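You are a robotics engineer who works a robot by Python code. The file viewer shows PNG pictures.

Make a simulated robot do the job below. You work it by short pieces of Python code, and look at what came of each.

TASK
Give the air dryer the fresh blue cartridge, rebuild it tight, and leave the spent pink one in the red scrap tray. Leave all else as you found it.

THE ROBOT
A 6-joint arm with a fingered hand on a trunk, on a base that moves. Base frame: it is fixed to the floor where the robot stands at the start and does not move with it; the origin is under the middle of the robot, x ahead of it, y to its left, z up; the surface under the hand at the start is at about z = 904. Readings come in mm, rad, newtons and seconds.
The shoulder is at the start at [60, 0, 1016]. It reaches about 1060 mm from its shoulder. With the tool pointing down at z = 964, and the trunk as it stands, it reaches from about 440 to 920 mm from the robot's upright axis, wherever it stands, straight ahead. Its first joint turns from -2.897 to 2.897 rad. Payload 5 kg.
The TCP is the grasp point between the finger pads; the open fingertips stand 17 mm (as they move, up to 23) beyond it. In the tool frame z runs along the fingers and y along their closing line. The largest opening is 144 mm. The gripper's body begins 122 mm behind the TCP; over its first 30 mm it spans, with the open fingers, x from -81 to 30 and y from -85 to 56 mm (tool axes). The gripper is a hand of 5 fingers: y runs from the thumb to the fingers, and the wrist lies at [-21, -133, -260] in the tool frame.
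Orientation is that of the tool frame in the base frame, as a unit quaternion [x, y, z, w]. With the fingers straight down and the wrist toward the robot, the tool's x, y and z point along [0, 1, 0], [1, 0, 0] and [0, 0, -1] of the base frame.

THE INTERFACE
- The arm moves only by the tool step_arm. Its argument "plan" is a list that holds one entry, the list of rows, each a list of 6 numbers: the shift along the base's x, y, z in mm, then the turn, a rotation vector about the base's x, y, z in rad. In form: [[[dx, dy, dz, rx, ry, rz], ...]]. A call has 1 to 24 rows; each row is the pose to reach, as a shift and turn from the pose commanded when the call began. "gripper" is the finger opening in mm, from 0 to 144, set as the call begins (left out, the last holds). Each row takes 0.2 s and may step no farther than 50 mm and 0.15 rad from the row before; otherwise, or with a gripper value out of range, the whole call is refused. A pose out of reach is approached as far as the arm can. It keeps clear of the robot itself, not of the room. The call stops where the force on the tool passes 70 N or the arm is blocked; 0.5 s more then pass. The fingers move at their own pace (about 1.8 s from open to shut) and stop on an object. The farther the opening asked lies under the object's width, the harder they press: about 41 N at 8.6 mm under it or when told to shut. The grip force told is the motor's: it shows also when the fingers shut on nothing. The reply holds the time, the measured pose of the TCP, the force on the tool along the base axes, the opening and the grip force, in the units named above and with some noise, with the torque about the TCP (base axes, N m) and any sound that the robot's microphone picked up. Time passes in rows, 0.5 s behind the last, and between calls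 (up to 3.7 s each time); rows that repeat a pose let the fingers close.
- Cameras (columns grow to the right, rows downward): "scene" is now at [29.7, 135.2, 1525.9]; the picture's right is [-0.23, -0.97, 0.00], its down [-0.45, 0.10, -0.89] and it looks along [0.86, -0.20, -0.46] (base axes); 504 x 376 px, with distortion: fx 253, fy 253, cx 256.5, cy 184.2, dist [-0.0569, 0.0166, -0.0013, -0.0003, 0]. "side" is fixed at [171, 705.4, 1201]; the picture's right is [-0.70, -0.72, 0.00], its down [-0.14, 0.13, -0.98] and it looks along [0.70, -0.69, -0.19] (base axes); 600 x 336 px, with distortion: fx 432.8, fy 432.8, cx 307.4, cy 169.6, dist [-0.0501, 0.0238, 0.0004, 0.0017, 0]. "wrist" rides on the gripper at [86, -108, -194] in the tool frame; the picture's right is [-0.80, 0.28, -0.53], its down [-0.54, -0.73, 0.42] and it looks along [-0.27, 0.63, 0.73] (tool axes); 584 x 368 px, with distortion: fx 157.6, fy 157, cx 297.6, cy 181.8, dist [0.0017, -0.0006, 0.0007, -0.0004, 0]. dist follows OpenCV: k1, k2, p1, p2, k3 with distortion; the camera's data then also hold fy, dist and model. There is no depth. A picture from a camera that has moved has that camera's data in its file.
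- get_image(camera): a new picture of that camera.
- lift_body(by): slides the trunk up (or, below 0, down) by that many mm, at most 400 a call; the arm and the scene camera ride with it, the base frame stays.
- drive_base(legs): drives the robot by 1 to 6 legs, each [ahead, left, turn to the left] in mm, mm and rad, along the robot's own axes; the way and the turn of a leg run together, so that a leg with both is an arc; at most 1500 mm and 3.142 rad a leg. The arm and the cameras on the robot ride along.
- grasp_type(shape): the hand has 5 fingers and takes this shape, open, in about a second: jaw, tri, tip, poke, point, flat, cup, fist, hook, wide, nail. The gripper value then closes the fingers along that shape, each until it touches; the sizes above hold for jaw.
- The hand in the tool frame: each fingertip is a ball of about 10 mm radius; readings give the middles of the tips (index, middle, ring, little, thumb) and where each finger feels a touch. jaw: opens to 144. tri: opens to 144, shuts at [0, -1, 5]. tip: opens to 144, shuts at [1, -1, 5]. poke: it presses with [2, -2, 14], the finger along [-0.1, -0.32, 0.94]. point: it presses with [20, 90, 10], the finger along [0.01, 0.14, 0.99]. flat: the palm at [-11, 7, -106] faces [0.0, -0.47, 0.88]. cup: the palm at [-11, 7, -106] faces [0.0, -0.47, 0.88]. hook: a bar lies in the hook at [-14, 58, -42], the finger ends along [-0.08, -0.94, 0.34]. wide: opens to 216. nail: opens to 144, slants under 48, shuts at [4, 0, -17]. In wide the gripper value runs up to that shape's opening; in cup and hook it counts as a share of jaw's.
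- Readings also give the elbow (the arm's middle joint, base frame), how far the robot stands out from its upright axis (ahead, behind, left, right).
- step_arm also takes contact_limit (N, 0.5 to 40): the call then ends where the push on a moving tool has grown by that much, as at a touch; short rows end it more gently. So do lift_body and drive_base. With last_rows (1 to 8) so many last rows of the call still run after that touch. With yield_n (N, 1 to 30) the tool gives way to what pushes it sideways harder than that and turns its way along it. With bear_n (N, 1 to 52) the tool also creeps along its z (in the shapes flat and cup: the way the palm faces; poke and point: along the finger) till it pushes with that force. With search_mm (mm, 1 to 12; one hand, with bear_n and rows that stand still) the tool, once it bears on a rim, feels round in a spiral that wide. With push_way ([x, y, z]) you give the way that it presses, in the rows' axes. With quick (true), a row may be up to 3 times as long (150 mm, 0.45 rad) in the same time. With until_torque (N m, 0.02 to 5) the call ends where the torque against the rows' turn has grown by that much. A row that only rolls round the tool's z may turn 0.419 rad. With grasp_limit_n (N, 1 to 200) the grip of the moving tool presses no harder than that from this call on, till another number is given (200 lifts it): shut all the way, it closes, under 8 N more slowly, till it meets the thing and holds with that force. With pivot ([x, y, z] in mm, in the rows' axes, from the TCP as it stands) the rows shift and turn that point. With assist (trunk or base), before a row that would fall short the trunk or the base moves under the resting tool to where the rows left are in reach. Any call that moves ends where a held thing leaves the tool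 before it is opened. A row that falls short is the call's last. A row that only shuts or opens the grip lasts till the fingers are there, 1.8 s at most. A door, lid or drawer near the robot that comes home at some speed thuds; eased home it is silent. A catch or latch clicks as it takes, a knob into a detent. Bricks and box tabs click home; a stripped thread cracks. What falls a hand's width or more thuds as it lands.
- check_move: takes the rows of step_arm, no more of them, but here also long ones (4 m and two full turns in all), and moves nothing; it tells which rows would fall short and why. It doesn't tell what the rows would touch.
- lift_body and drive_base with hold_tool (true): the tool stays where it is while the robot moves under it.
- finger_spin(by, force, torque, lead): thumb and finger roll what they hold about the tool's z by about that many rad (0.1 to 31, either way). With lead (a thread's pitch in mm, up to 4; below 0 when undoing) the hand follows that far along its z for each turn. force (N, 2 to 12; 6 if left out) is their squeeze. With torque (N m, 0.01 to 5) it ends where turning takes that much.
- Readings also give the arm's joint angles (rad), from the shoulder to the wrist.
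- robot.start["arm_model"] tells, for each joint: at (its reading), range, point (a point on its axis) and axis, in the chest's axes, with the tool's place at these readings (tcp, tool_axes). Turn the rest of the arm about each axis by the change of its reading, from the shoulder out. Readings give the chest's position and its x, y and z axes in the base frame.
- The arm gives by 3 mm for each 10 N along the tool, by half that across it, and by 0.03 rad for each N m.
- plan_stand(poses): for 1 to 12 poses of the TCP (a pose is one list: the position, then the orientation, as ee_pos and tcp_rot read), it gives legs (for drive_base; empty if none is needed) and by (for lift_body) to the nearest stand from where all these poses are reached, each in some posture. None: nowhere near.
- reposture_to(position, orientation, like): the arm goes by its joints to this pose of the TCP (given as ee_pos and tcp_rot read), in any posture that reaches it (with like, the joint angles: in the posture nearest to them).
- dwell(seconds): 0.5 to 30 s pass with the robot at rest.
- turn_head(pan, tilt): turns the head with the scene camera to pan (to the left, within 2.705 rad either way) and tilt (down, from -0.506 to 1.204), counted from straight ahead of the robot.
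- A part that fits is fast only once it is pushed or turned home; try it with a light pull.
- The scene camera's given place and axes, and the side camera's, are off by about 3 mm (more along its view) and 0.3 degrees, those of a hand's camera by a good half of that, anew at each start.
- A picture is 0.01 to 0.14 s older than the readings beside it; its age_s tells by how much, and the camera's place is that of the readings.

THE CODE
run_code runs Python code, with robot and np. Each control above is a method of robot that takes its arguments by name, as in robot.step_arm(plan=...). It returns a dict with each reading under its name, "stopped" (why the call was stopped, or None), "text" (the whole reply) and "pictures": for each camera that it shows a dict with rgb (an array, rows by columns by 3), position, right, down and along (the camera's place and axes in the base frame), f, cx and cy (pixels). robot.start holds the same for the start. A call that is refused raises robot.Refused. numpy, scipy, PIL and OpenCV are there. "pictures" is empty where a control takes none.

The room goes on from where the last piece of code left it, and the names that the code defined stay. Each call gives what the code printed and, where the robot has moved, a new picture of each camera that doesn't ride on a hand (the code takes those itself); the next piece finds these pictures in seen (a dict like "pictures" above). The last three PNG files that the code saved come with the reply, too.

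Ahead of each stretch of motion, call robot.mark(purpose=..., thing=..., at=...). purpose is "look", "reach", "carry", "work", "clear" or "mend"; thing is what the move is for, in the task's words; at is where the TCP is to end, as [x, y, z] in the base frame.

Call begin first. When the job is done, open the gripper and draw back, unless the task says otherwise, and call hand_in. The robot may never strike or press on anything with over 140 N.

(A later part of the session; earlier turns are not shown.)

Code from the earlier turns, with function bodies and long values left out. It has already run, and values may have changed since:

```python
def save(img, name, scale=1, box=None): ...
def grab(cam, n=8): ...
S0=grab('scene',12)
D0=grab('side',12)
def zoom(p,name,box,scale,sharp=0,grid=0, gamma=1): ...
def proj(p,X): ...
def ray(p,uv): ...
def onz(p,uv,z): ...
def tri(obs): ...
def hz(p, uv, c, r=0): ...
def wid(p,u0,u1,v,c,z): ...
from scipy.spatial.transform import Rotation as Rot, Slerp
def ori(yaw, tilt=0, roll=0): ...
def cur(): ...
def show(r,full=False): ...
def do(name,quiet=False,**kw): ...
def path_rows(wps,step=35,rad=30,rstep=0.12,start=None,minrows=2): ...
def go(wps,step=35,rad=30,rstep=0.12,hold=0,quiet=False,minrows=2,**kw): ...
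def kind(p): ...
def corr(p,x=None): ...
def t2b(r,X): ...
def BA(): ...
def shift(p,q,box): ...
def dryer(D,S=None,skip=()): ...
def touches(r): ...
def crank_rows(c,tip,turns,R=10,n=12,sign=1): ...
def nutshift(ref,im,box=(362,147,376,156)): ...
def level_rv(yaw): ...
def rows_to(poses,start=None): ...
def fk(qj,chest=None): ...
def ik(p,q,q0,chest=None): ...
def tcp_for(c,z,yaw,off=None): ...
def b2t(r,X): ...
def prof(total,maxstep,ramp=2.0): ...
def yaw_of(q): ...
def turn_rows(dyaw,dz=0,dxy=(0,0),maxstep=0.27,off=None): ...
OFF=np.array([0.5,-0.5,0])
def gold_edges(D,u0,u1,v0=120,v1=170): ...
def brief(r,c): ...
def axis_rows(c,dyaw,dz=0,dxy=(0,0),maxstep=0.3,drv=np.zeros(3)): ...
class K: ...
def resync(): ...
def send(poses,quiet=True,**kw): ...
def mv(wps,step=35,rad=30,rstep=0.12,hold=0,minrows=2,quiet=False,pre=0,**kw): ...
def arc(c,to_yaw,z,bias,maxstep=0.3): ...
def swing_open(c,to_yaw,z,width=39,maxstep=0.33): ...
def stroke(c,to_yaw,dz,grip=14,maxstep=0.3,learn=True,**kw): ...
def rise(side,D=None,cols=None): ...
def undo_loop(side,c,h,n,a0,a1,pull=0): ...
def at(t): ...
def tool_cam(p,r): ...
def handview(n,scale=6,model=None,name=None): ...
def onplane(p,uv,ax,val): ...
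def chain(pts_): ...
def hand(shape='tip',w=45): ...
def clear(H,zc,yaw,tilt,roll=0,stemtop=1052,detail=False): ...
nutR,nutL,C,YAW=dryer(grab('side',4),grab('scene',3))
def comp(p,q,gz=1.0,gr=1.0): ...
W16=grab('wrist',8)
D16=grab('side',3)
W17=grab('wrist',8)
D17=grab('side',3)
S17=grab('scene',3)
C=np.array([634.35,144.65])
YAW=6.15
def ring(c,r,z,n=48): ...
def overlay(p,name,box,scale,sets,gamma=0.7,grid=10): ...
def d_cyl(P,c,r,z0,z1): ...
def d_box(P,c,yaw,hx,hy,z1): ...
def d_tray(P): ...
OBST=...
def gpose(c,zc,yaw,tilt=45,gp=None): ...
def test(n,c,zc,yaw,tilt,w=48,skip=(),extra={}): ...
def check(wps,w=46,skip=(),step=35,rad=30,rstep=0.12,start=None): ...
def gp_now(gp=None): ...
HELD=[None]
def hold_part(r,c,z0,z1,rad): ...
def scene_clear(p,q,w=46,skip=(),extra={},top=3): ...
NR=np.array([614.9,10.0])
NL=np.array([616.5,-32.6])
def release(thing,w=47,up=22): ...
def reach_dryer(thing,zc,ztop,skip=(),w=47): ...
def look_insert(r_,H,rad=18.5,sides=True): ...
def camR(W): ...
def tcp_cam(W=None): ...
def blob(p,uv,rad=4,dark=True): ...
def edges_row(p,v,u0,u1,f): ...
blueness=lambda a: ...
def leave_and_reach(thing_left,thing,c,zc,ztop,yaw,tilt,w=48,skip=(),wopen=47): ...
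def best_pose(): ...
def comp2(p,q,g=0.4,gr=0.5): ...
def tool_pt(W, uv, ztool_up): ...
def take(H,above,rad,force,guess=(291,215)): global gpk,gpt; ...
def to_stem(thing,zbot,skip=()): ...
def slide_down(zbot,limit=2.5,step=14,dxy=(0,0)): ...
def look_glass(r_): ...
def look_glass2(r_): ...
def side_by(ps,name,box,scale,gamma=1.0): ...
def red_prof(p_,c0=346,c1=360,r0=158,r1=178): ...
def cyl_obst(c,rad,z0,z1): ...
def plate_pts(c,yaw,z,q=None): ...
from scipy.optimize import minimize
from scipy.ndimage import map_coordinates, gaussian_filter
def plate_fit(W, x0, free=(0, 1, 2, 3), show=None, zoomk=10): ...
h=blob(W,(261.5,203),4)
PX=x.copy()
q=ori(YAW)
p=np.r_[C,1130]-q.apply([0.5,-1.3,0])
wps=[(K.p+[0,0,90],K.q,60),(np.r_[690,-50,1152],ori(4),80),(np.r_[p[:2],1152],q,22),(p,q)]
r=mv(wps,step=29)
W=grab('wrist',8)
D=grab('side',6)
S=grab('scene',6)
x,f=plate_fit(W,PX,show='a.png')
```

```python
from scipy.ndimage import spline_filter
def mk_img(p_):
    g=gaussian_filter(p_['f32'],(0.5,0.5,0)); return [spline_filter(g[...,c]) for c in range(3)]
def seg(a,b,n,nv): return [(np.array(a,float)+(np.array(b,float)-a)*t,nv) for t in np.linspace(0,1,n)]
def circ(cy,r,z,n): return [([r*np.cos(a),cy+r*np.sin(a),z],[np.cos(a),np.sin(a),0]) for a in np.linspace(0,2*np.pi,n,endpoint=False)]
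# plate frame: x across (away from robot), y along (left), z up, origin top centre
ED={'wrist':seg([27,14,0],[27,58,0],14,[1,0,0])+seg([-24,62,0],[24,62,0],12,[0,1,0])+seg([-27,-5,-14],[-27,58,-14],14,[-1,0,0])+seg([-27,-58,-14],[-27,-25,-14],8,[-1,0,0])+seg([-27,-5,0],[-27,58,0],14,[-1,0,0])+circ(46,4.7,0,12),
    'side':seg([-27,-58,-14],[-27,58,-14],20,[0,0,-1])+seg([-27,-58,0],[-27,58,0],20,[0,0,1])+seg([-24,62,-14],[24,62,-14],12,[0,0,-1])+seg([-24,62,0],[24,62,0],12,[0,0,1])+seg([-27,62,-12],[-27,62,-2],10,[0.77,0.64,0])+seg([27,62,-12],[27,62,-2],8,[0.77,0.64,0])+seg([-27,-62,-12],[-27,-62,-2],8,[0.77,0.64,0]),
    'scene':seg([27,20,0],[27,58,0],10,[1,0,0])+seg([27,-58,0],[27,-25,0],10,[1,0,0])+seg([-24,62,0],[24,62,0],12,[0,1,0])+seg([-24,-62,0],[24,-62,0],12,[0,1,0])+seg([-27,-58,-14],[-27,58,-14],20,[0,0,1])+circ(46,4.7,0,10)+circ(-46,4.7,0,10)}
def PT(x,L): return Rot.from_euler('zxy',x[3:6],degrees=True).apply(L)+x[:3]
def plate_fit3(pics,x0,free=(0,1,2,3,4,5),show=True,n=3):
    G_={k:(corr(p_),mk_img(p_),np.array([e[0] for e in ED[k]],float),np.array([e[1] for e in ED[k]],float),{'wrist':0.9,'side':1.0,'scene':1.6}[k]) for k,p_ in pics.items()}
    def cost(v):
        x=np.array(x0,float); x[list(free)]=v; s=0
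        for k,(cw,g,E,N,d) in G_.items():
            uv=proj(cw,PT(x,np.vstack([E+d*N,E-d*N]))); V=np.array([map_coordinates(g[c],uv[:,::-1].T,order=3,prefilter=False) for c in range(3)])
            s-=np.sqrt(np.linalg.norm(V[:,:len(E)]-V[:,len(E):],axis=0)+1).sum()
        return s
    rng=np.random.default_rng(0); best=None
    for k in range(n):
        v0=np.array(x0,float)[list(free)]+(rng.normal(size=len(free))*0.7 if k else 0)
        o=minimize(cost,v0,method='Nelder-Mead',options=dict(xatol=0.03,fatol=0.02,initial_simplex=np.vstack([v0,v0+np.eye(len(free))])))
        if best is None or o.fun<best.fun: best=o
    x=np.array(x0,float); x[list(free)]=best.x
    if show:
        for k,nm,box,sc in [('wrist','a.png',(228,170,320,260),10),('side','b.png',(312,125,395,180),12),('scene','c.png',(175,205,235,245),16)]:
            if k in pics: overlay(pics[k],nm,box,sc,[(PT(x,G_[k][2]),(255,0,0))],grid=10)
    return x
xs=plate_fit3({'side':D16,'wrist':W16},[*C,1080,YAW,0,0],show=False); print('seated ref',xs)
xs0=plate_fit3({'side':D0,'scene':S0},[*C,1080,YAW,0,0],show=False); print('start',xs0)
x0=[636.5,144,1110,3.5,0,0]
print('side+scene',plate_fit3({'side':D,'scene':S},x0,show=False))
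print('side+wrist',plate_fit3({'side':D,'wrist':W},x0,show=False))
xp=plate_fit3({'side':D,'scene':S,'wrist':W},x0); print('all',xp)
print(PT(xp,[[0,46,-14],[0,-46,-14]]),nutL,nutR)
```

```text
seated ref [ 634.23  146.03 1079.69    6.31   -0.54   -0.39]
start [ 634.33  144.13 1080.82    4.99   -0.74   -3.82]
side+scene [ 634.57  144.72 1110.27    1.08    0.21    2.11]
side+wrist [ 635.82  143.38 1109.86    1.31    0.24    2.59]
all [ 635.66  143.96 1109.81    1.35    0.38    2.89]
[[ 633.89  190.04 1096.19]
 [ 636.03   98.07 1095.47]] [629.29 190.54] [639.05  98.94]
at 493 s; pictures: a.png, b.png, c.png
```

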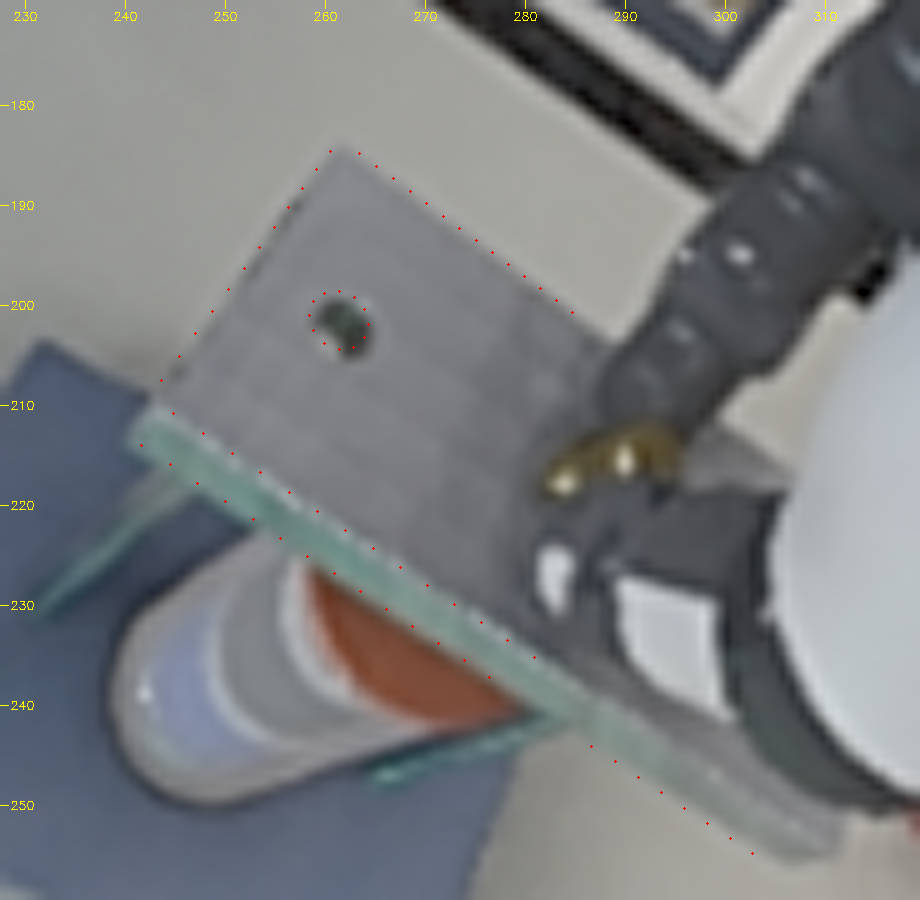

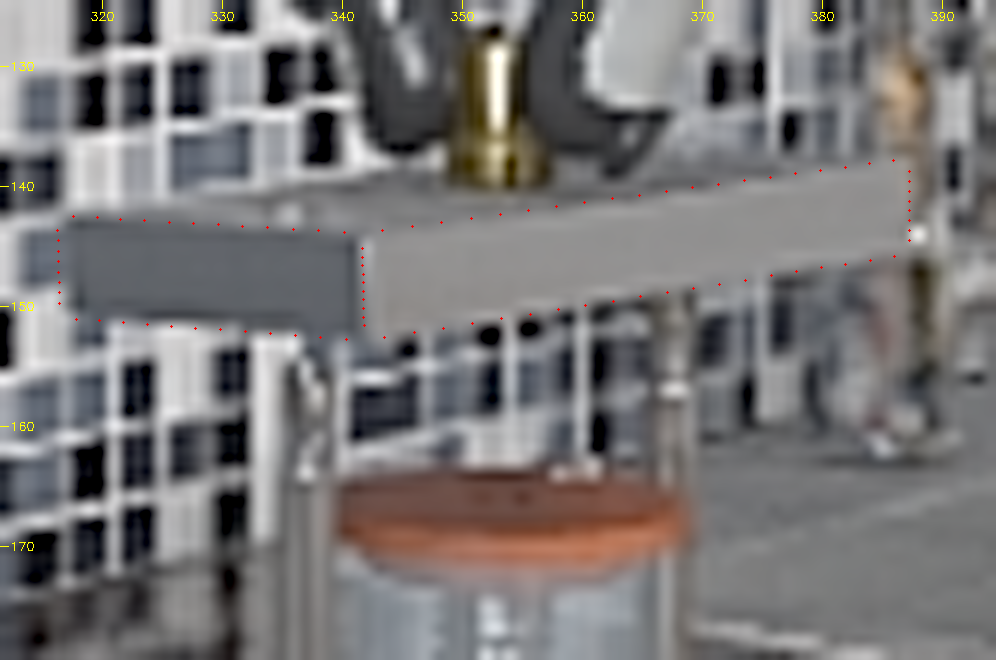

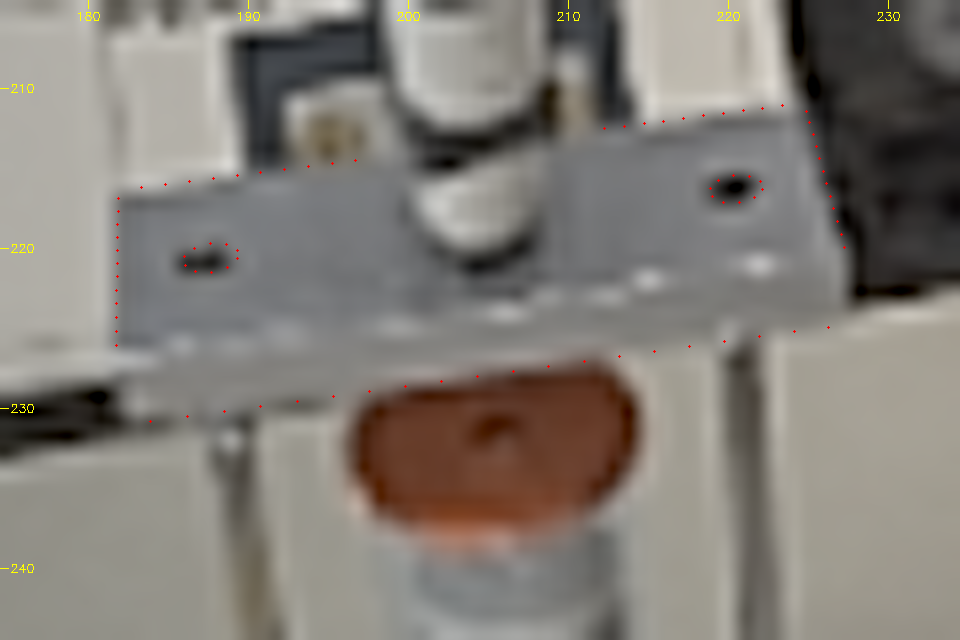

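```python
print('17',plate_fit3({'side':D17,'scene':S17,'wrist':W17},[*C,1121,YAW,0,0],show=False))
def plate_corr(xp,target,dz,gy=1.0,gt=0.8):
    Rc=Rot.from_euler('z',gy*(YAW-xp[3]),degrees=True)*Rot.from_euler('xy',[-gt*xp[4],-gt*xp[5]],degrees=True)
    ctr=PT(xp,[0,0,-14]); pb,qb=best_pose(); off=ctr-pb
    return K.p+off-Rc.apply(off)+np.r_[target-ctr[:2],dz], Rc*K.q
xe=np.array([635.5,143.9,1110,1.7,0.3,2.5])
p,q=plate_corr(xe,C+[0,0.2],-2.5); print(p-K.p,np.degrees((q*K.q.inv()).as_rotvec()))
r=mv([(p,q)],step=6,rstep=0.04,quiet=True,minrows=3); print(r['ee_pos'],r['ft_force'],r['fingertips'][0],r['fingertips'][4])
W=grab('wrist',8); D=grab('side',6); S=grab('scene',6)
x0=[*C,1107.5,YAW,0,0]
print('side+scene',plate_fit3({'side':D,'scene':S},x0,show=False))
print('side+wrist',plate_fit3({'side':D,'wrist':W},x0,show=False))
xp=plate_fit3({'side':D,'scene':S,'wrist':W},x0); print('all',xp)
print(PT(xp,[[0,46,-14],[0,-46,-14]]),nutL,nutR)
```

```text
17 [ 635.07  148.62 1119.81    6.09    0.38    1.56]
[-1.59  1.11 -2.43] [-0.16 -2.01  4.45]
[635.1, 143.7, 1128.6] [0.8, 0.6, -1.7] [2.1, 13.1, 6.1] [1.3, -14.8, 4.2]
side+scene [ 634.73  144.77 1108.01    6.24   -0.81    0.17]
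side+wrist [ 634.73  145.02 1108.26    6.38   -0.9    -0.27]
all [ 634.76  144.92 1108.11    6.31   -0.85    0.02]
[[ 629.7   190.43 1093.43]
 [ 639.82   99.   1094.79]] [629.29 190.54] [639.05  98.94]
at 494 s; pictures: scene, side, a.png, b.png, c.png
```

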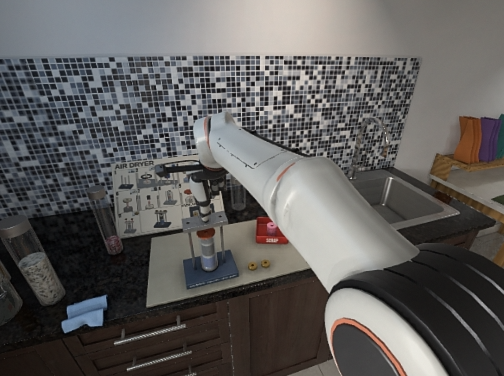

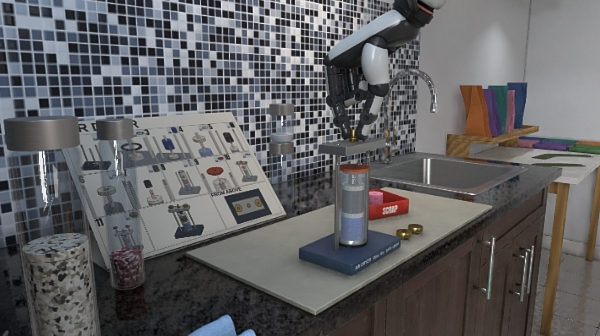

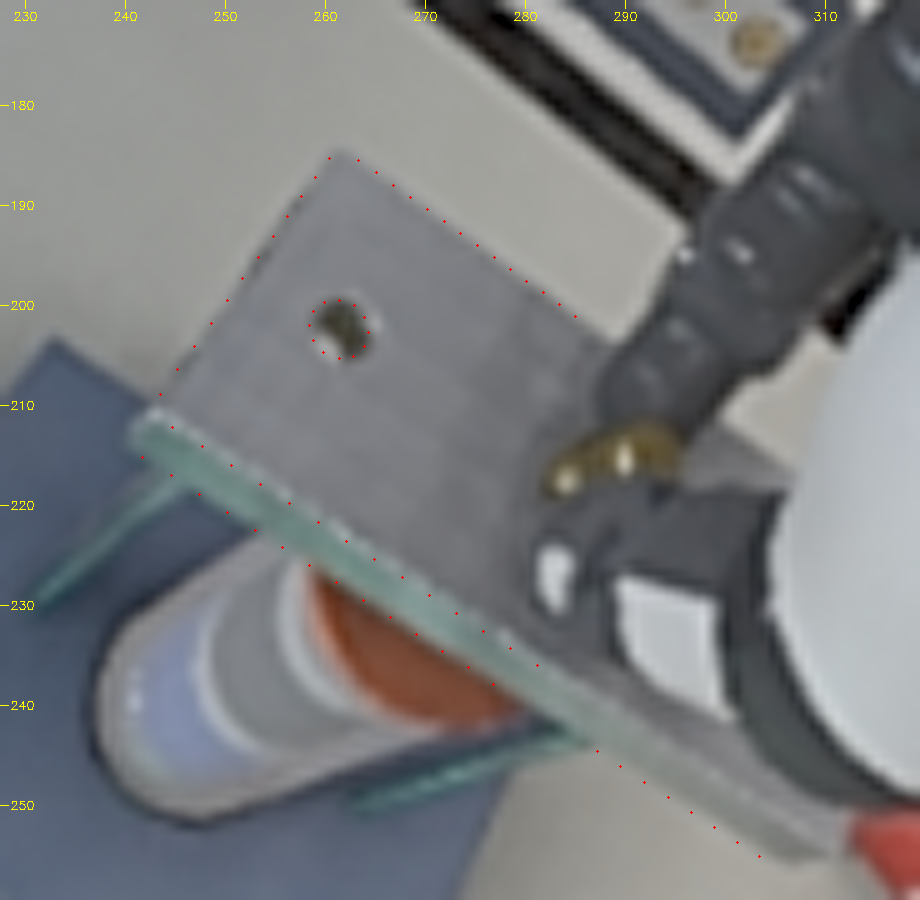

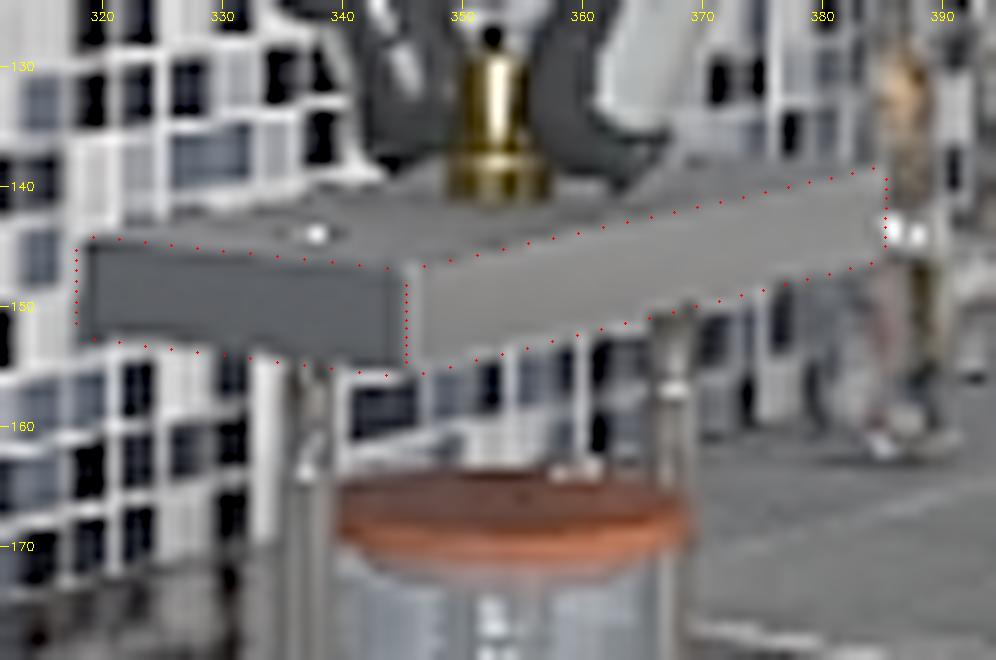

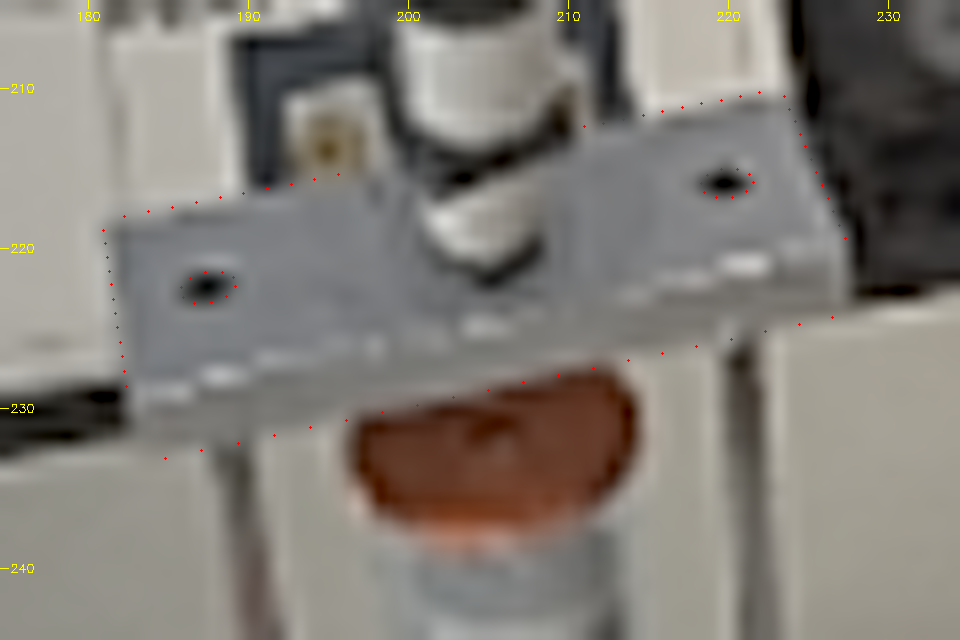

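```python
r=send([(K.p+[-0.4*min(1,z/3),0.1,-z],K.q) for z in np.linspace(2.5,33,10)],contact_limit=3.5); print(r['stopped'],r['ft_force'],r['ee_pos'],r['width'],r.get('touch'),r['t'],r.get('sound'))
W=grab('wrist',8); D=grab('side',6); S=grab('scene',6)
side_by([D16,D],'b.png',(312,135,395,185),7)
side_by([W16,W],'a.png',(228,170,320,260),6)
zoom(S,'c.png',(175,210,235,250),16,grid=5)
```

```text
stopped in row 8: the force on the tool changed by as much as was asked; the commanded pose now lies on the row's line, as far along as the tool got [-0.3, -0.3, -1.3] [634.3, 144.0, 1110.3] 5.1 [[0.9, 6.4, 6.4], None, None, None, [1.9, -6.6, 4.0]] 495.7 None
at 496 s; pictures: scene, side, tmp.png, a.png, c.png
```

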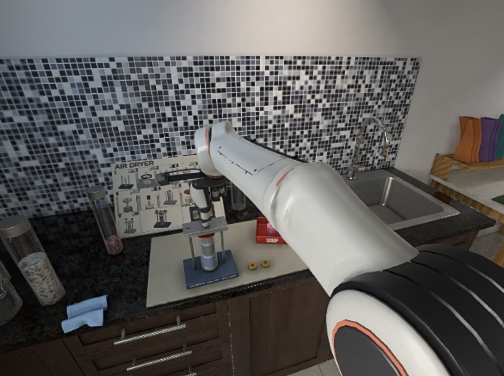

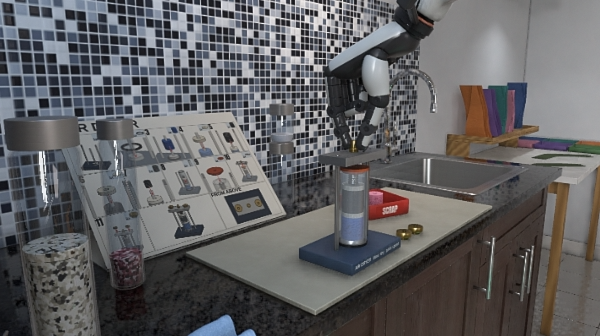

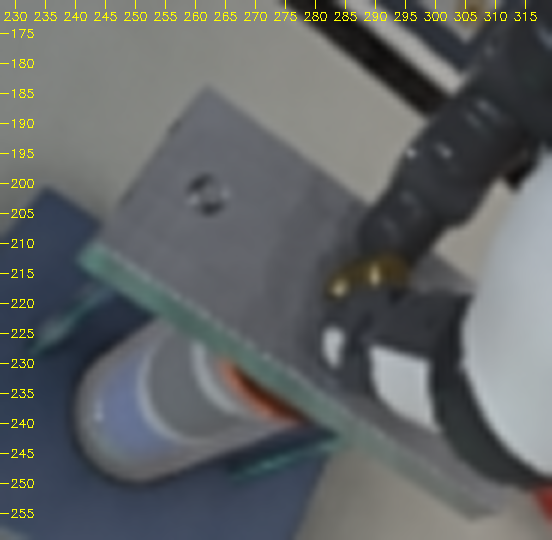

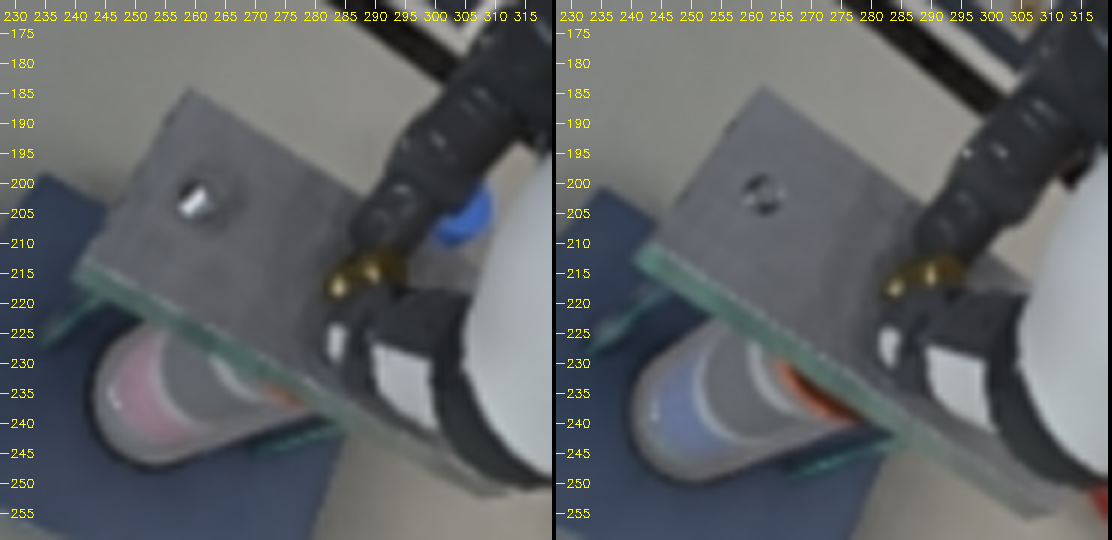

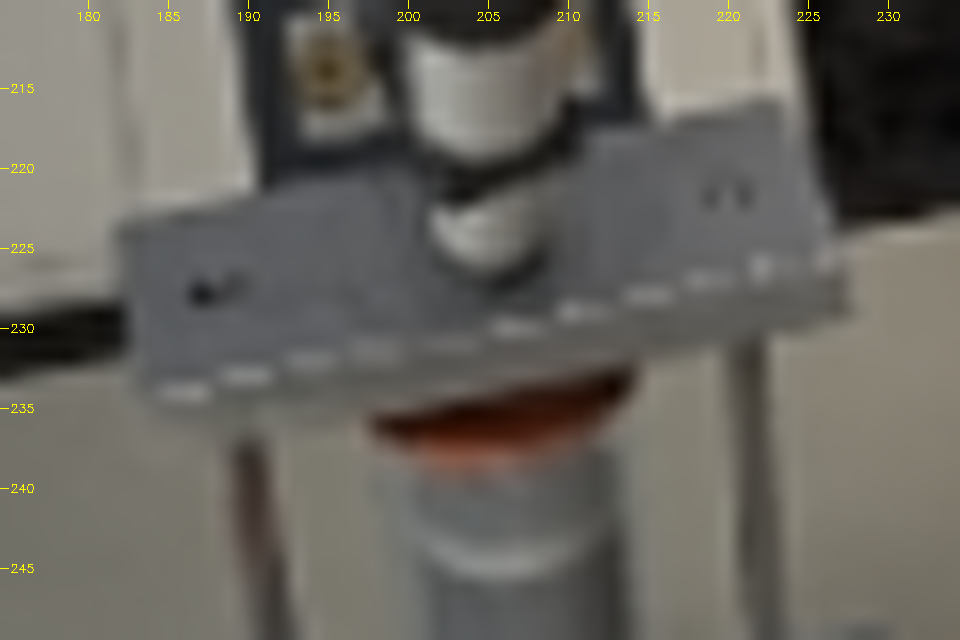

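```python
x0=[*C,1090,YAW,0,0]
print('side+scene',plate_fit3({'side':D,'scene':S},x0,show=False))
print('side+wrist',plate_fit3({'side':D,'wrist':W},x0,show=False))
xp=plate_fit3({'side':D,'scene':S,'wrist':W},x0); print('all',xp)
print(PT(xp,[[0,46,-14],[0,-46,-14]]),nutL,nutR)
print(r['ft_force'],r['ft_torque'],K.p,tcp_cam(W)[0])
zoom(W,'a.png',(252,192,272,212),40,grid=5)
```

```text
side+scene [ 632.71  145.44 1090.96    5.31   -0.51   -0.34]
side+wrist [ 633.19  146.02 1090.87    6.08   -0.21   -0.5 ]
all [ 633.13  145.74 1090.9     5.8    -0.38   -0.45]
[[ 628.59  191.41 1076.56]
 [ 637.89   99.88 1077.24]] [629.29 190.54] [639.05  98.94]
[-0.3, -0.3, -1.3] [0.04, 0.01, -0.02] [ 634.3  144.  1110.3] [ 634.69  144.58 1110.28]
at 496 s; pictures: b.png, c.png, a.png
```

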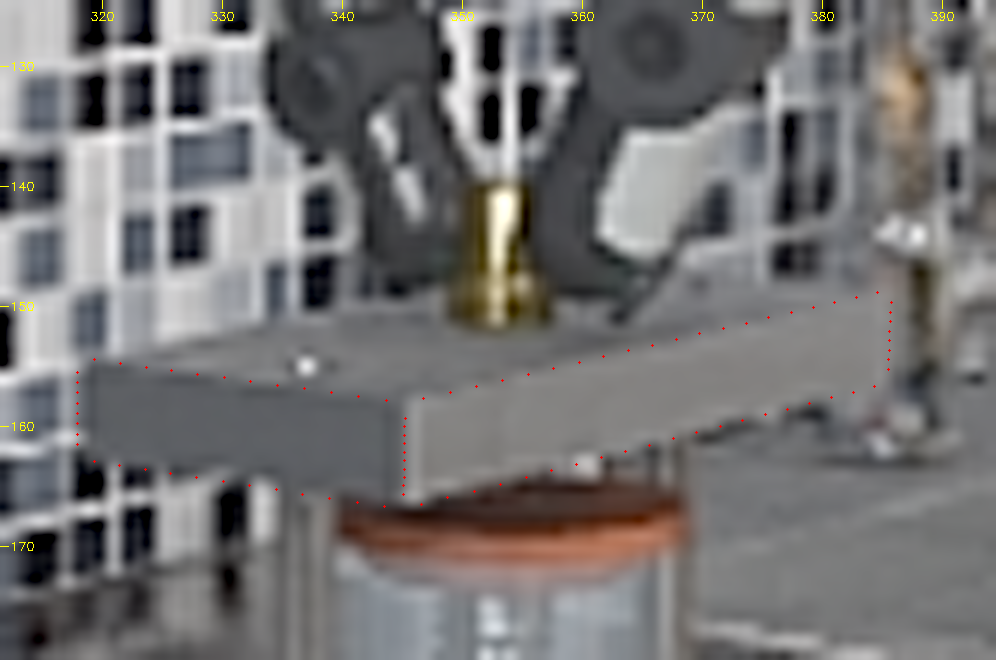

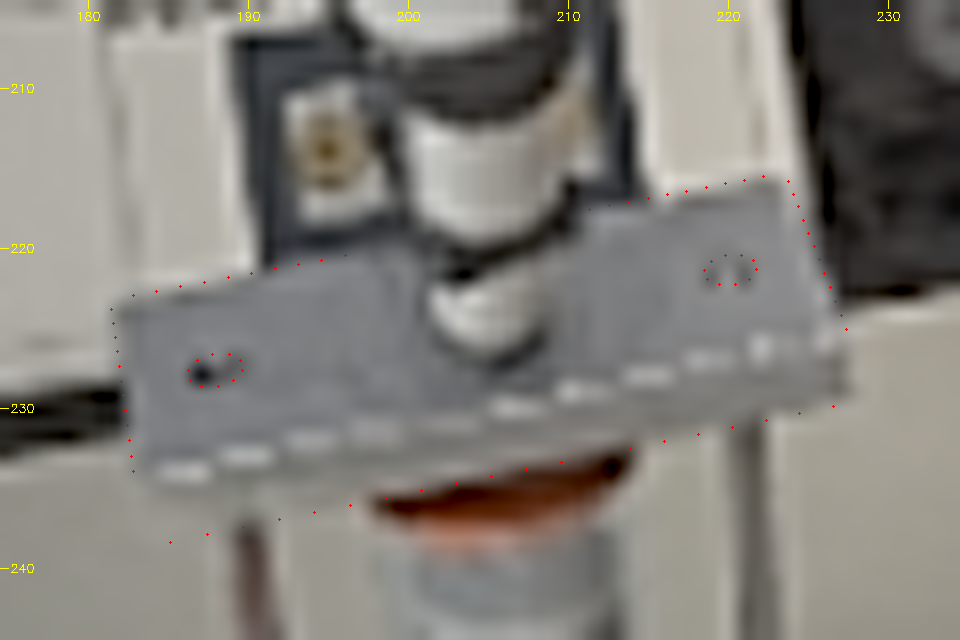

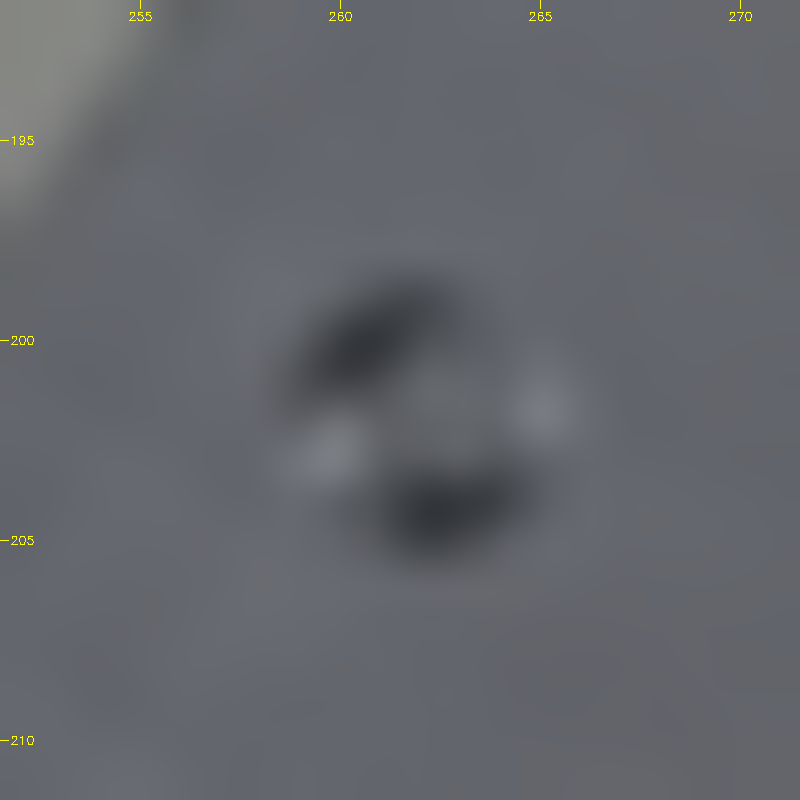

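```python
d=np.array([1.0,-0.7,0])
r=send([(K.p+d+[0,0,0.2],K.q)]+[(K.p+d+[0,0,-z],K.q) for z in np.linspace(1.5,15,6)],contact_limit=4.0); print(r['stopped'],r['ft_force'],r['ee_pos'],r['width'],r.get('touch'),r['t'],r.get('sound'))
W=grab('wrist',8); D=grab('side',6); S=grab('scene',6)
xp=plate_fit3({'side':D,'scene':S,'wrist':W},[*C,r['ee_pos'][2]-19.5,YAW,0,0],show=False); print('all',xp)
side_by([W16,W],'a.png',(228,170,320,260),6)
side_by([D16,D],'b.png',(312,135,395,185),7)
zoom(S,'c.png',(175,210,235,250),16,grid=5)
```

```text
stopped in row 7: the force on the tool changed by as much as was asked; the commanded pose now lies on the row's line, as far along as the tool got [0.0, -0.7, -1.4] [635.1, 141.7, 1098.7] 5.1 [[0.5, 5.7, 6.5], None, None, None, [2.1, -6.9, 4.3]] 497.9 None
all [ 633.77  144.65 1079.85    5.58   -0.81   -0.63]
at 498 s; pictures: scene, side, tmp.png, b.png, c.png
```

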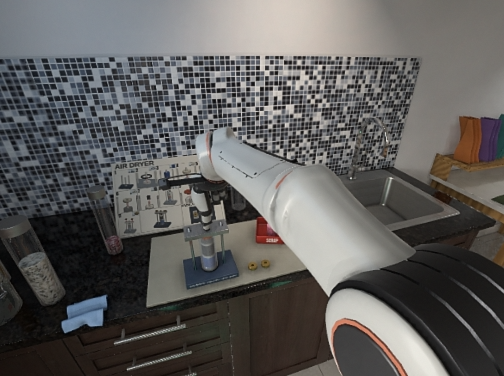

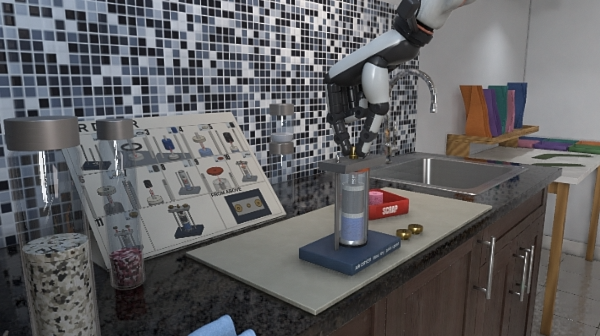

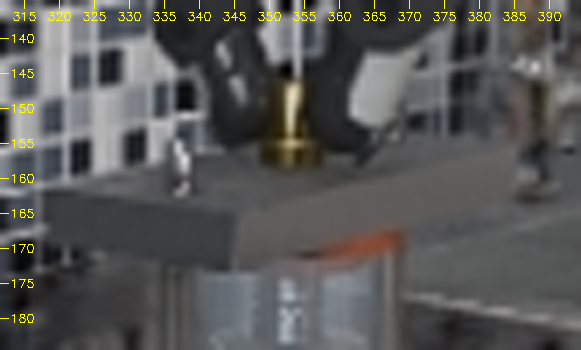

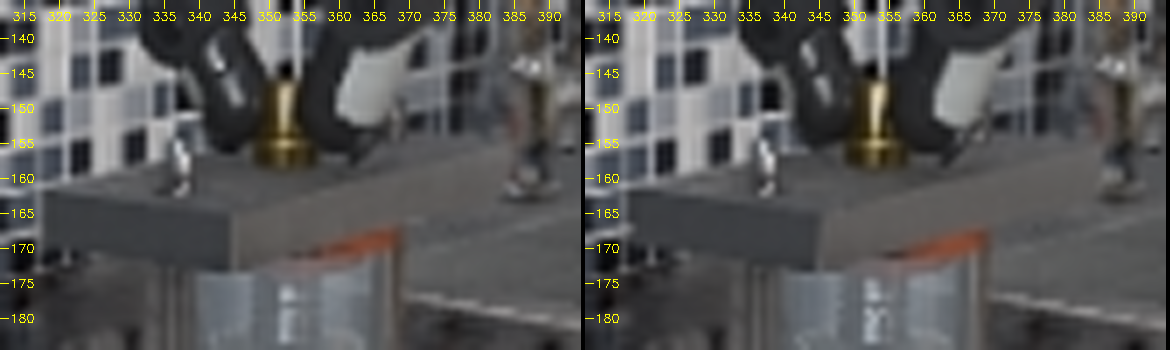

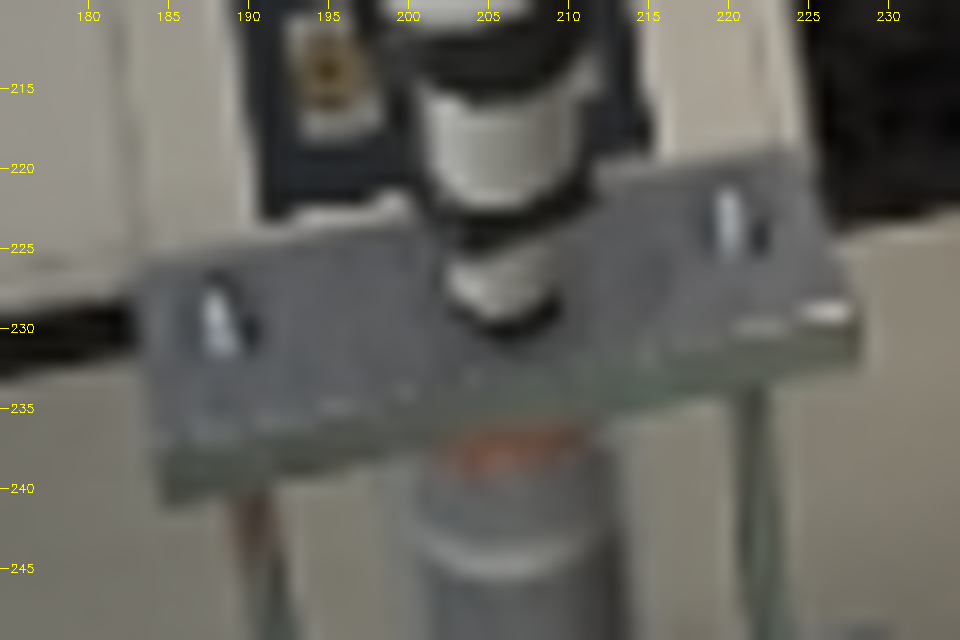

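```python
HELD[0]=None
def box_obst(c,yaw,half):
    R=Rot.from_euler('z',yaw,degrees=True)
    def f(P):
        d=np.abs(R.inv().apply(P-c))-half
        return np.linalg.norm(np.maximum(d,0),axis=1)+np.minimum(d.max(1),0)
    return f
OBST['plateD']=box_obst(np.r_[C,1073],YAW,np.array([27,62,7])); OBST['nipple']=cyl_obst(C,5.5,1080,1101)
print(NR,NL)
sets=[(ring(NR[:2],15,923),(255,255,0)),(ring(NL[:2],15,923),(255,255,0))]
overlay(D,'a.png',(390,218,430,245),20,sets,grid=5)
qn=ori(8); pn=np.r_[NR[:2],925.5]-qn.apply(OFF)
st=(K.p+[0,0,22],K.q)
wps=[(K.p+[0,-10,40],K.q,20),(np.r_[pn[:2]+[0,5],1125],qn,50),(np.r_[pn[:2],952],qn)]
print(check([st],w=40,step=12)); print(check(wps,w=40,step=34,start=st))
```

```text
[614.9  10. ] [616.5 -32.6]
rows 4 worst [((4.2, 'plateD', 'thumb'), 0), ((12.9, 'plateD', 'thumb'), 1), ((17.4, 'nipple', 'index'), 2)] min q6 0.8902493327783945 min q4 1.6550899220128714 max dq 0.025871055792702435
4.2
rows 12 worst [((7.6, 'NR', 'index'), 11), ((11.4, 'NR', 'index'), 10), ((21.5, 'nipple', 'index'), 0)] min q6 0.5394588846646842 min q4 1.6295730639665902 max dq 0.08829996008289909
7.6
at 498 s; pictures: a.png
```

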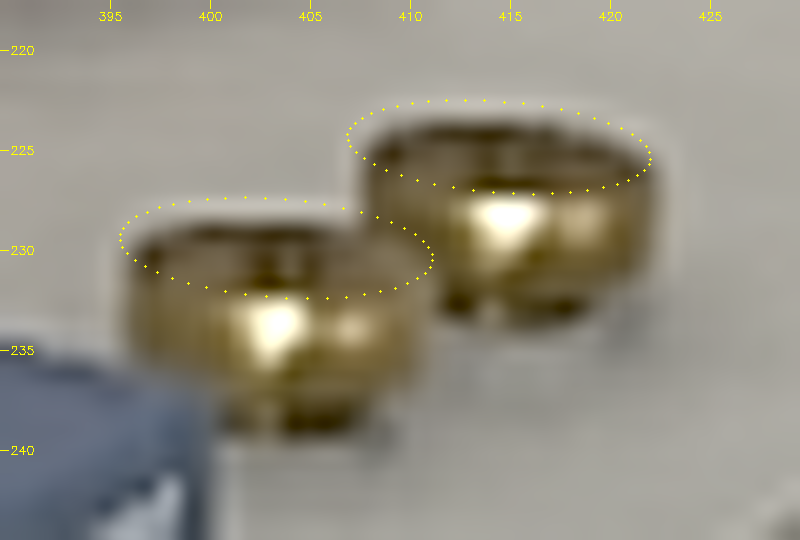

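```python
robot.mark(purpose="clear",thing="top plate",at=(K.p+[0,0,22]).tolist())
r=mv([(K.p+[0,0,22],K.q)],pre=1,step=12,gripper=36,quiet=True); print(r['ft_force'],r['width'],r.get('touch'))
robot.mark(purpose="reach",thing="right thumb nut",at=pn.tolist())
r=mv(wps,step=34,gripper=42)
W=grab('wrist',8); D=grab('side',6); S=grab('scene',6)
h=blob(W,proj(corr(W),np.array([[*NR[:2],922.3]]))[0],5); print(h,onz(corr(W),h,922.3)); 
overlay(W,'a.png',(255,190,325,260),13,[(ring(NR[:2],15,922.3),(255,255,0)),(ring(NR[:2],4,922.3,12),(255,255,0))],grid=10)
zoom(D,'b.png',(70,110,300,275),5,sharp=True)
xp=plate_fit3({'side':D,'scene':S},[*C,1080,YAW,0,0],show=False); print('plate',xp)
```

```text
[-0.1, 0.0, -0.1] 34.8 None
t: 503.9 | ee_pos: [616.2, 10.1, 950.9] | tcp_rot: [0.656, 0.755, 0.0, 0.0] | ft_force: [-0.4, -0.1, -0.6] | ft_torque: [0.0, 0.02, 0.01] | width: 39.6 | finger_force: 0.1 | fingertips: [[1.5, 30.5, 6.2], [-12.1, -5.2, -67.1], [-35.8, -9.1, -79.2], [-51.1, -10.8, -87.8], [0.1, -33.2, 3.9]] | joint angles: [0.07, 0.019, 0.0, 2.039, 0.15, 0.536, -0.56] | joints allow a turn about the tool's z of: [0.0, -1.92]
   err [ 0.74  0.53 -1.1 ] [ 0.   -0.    0.03]
[284.21 221.27] [613.99   9.94 922.3 ]
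plate [ 634.47  144.17 1079.99    5.27   -0.68   -1.49]
at 504 s; pictures: scene, side, a.png, b.png
```

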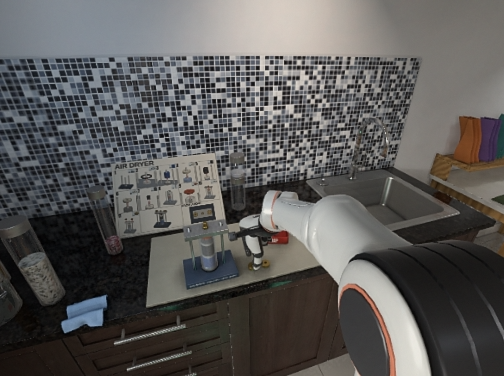

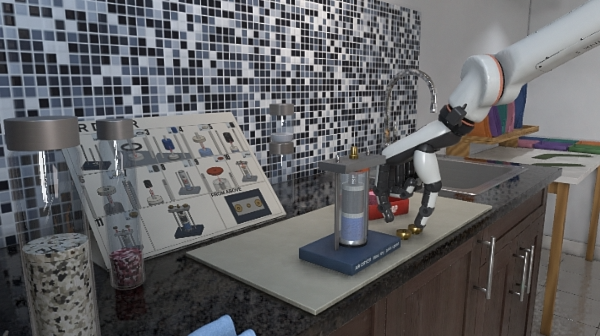

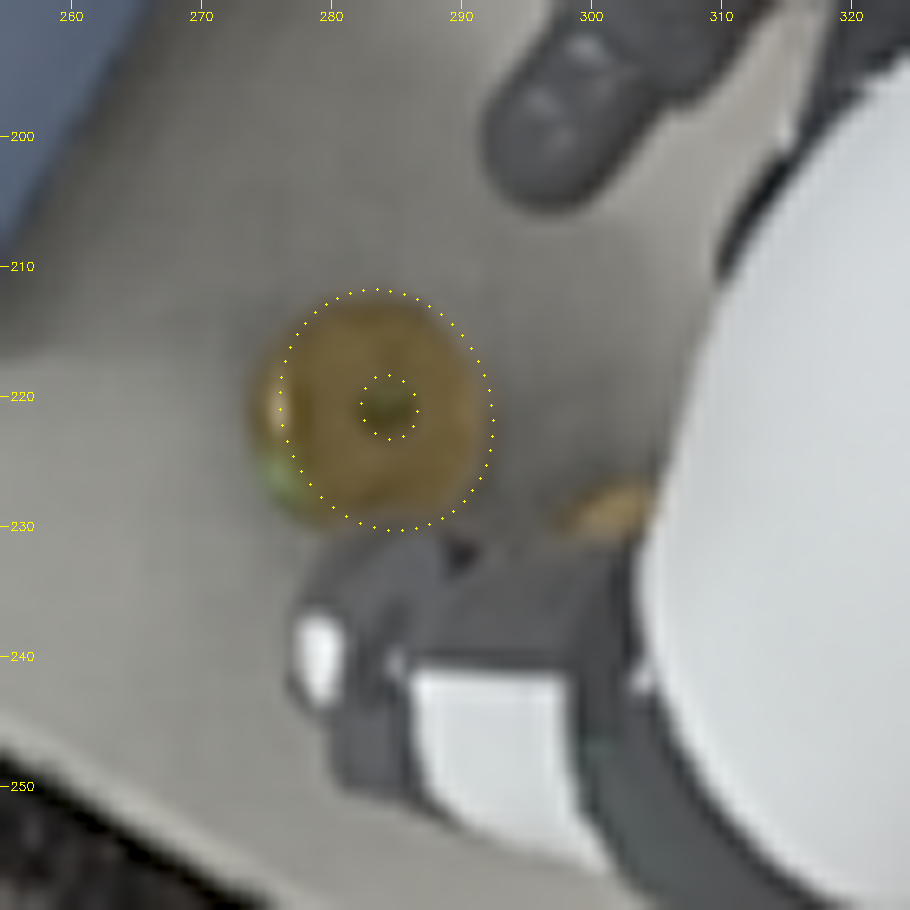

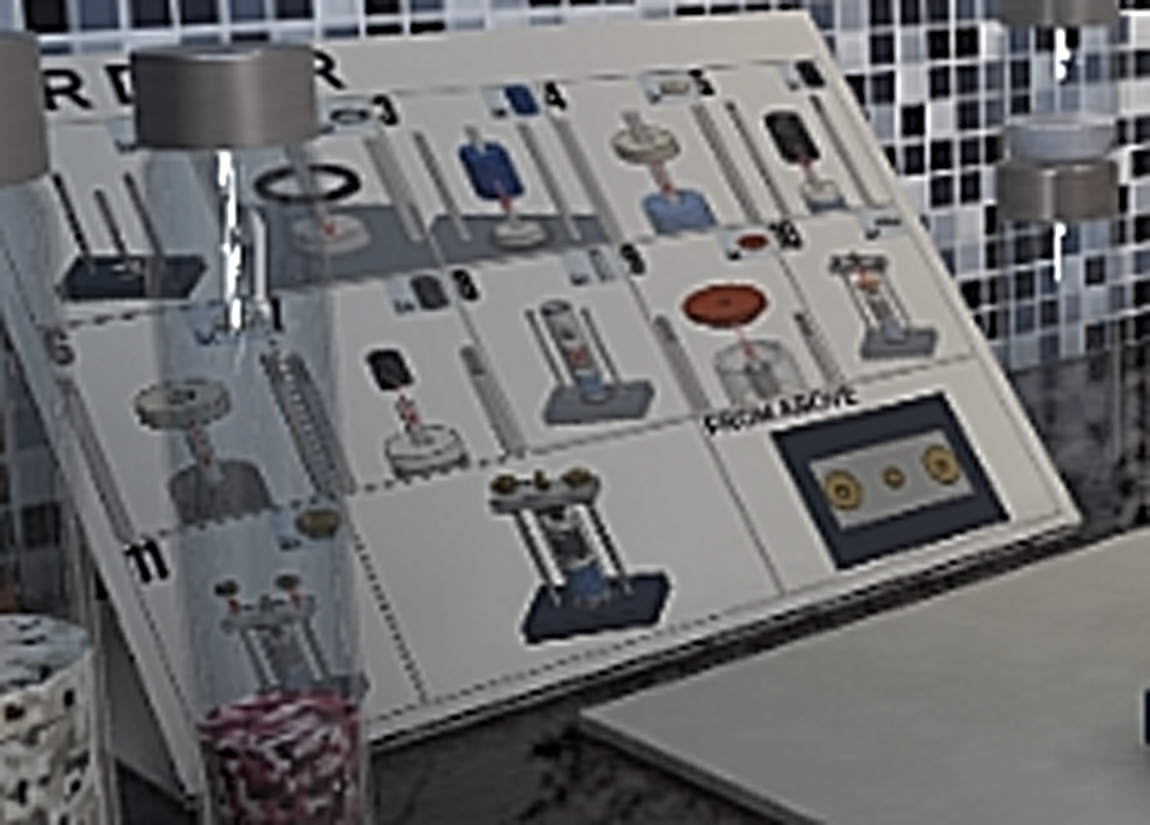

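```python
NRc=np.array([614.3,10.0]); pn=np.r_[NRc,925.6]-qn.apply(OFF)
p2,q2=comp2(pn,qn); print(pn,p2)
r=mv([(p2,q2)],step=11,gripper=38,quiet=True); print(r['ee_pos'],r['ft_force'],r.get('touch'),r['width'])
W=grab('wrist',8); h=blob(W,(291.5,216),5); pc,qc=tcp_cam(W); pb,qb=best_pose(); print(h,pc,pb); print(tool_pt(W,h,922.3-(pb[2]-4.8))[0])
zoom(W,'a.png',(265,185,325,245),15,grid=5)
```

```text
[614.86   9.57 925.6 ] [614.75   9.16 925.89]
[616.0, 11.7, 926.3] [0.4, 0.9, 1.0] [[4.0, 33.0, 17.7], None, None, None, None] 36.5
[291.79 216.99] [615.07   9.48 926.43] [615.54  10.59 926.36]
[-0.2  -1.53  4.06]
at 505 s; pictures: scene, side, a.png
```

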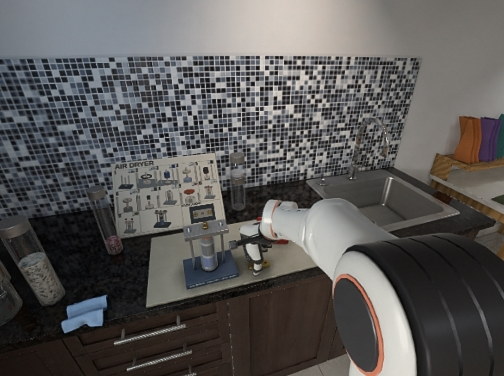

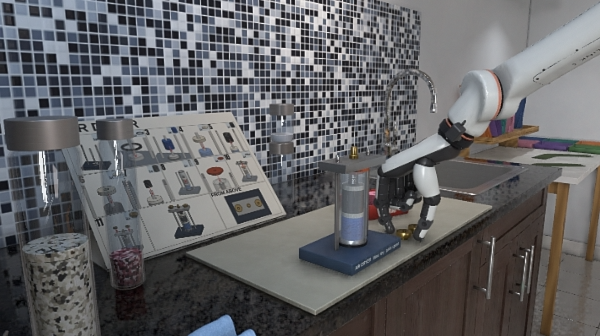

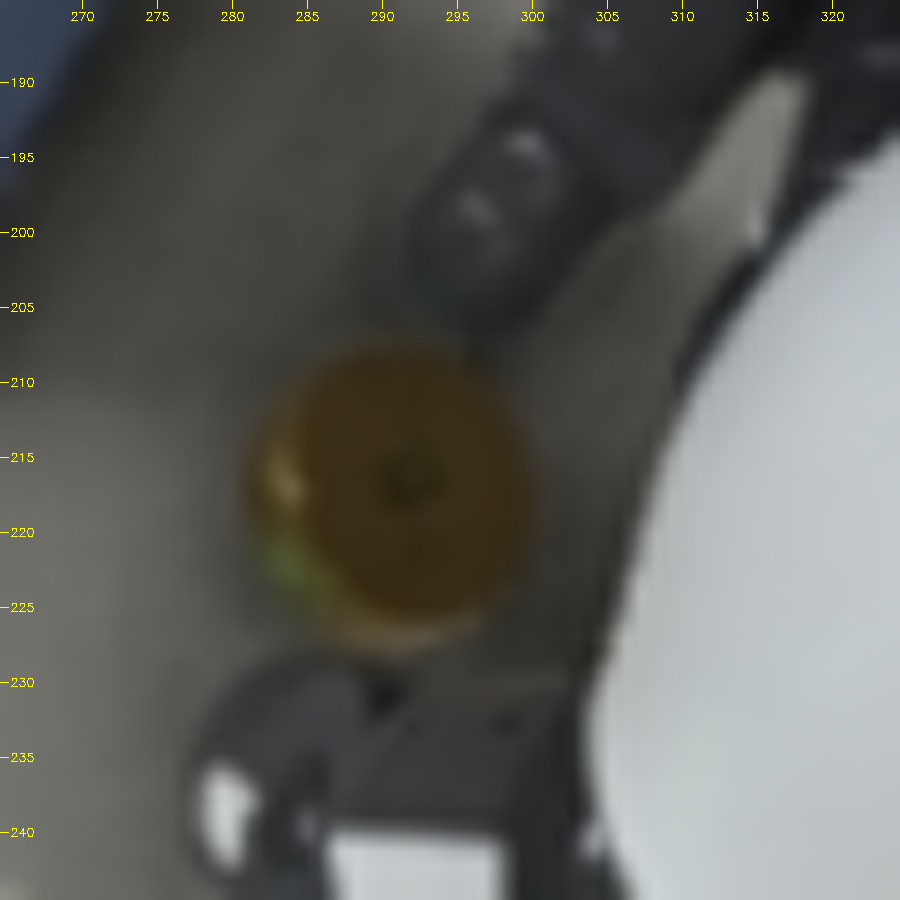

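```python
r=send([(K.p+[-0.3,0,0.2],K.q)],gripper=0,grasp_limit_n=14); print(r['width'],r['finger_force'],r.get('touch'),r['ft_force'],r['ee_pos'],r['fingertips'])
W=grab('wrist',10); h=blob(W,(291.8,216.5),5); pb,qb=best_pose(); print(h,pb); gpt,qc=tool_pt(W,h,922.5-(pb[2]-4.8)); print(gpt)
D=grab('side',6)
zoom(W,'a.png',(265,185,325,245),15,grid=5,gamma=0.6)
zoom(D,'b.png',(380,210,430,250),18,grid=5)
```

```text
24.3 13.8 [[1.6, 13.2, 6.0], None, None, None, [0.3, -17.1, 3.7]] [-0.1, 0.0, 0.8] [615.1, 10.8, 926.0] [[1.6, 18.6, 6.0], [-11.4, -5.4, -74.7], [-35.4, -9.3, -84.4], [-51.7, -9.6, -93.8], [-0.6, -25.2, 4.3]]
[291.42 217.87] [614.93  11.01 926.24]
[ 0.02 -3.27  3.74]
at 506 s; pictures: scene, side, a.png, b.png
```

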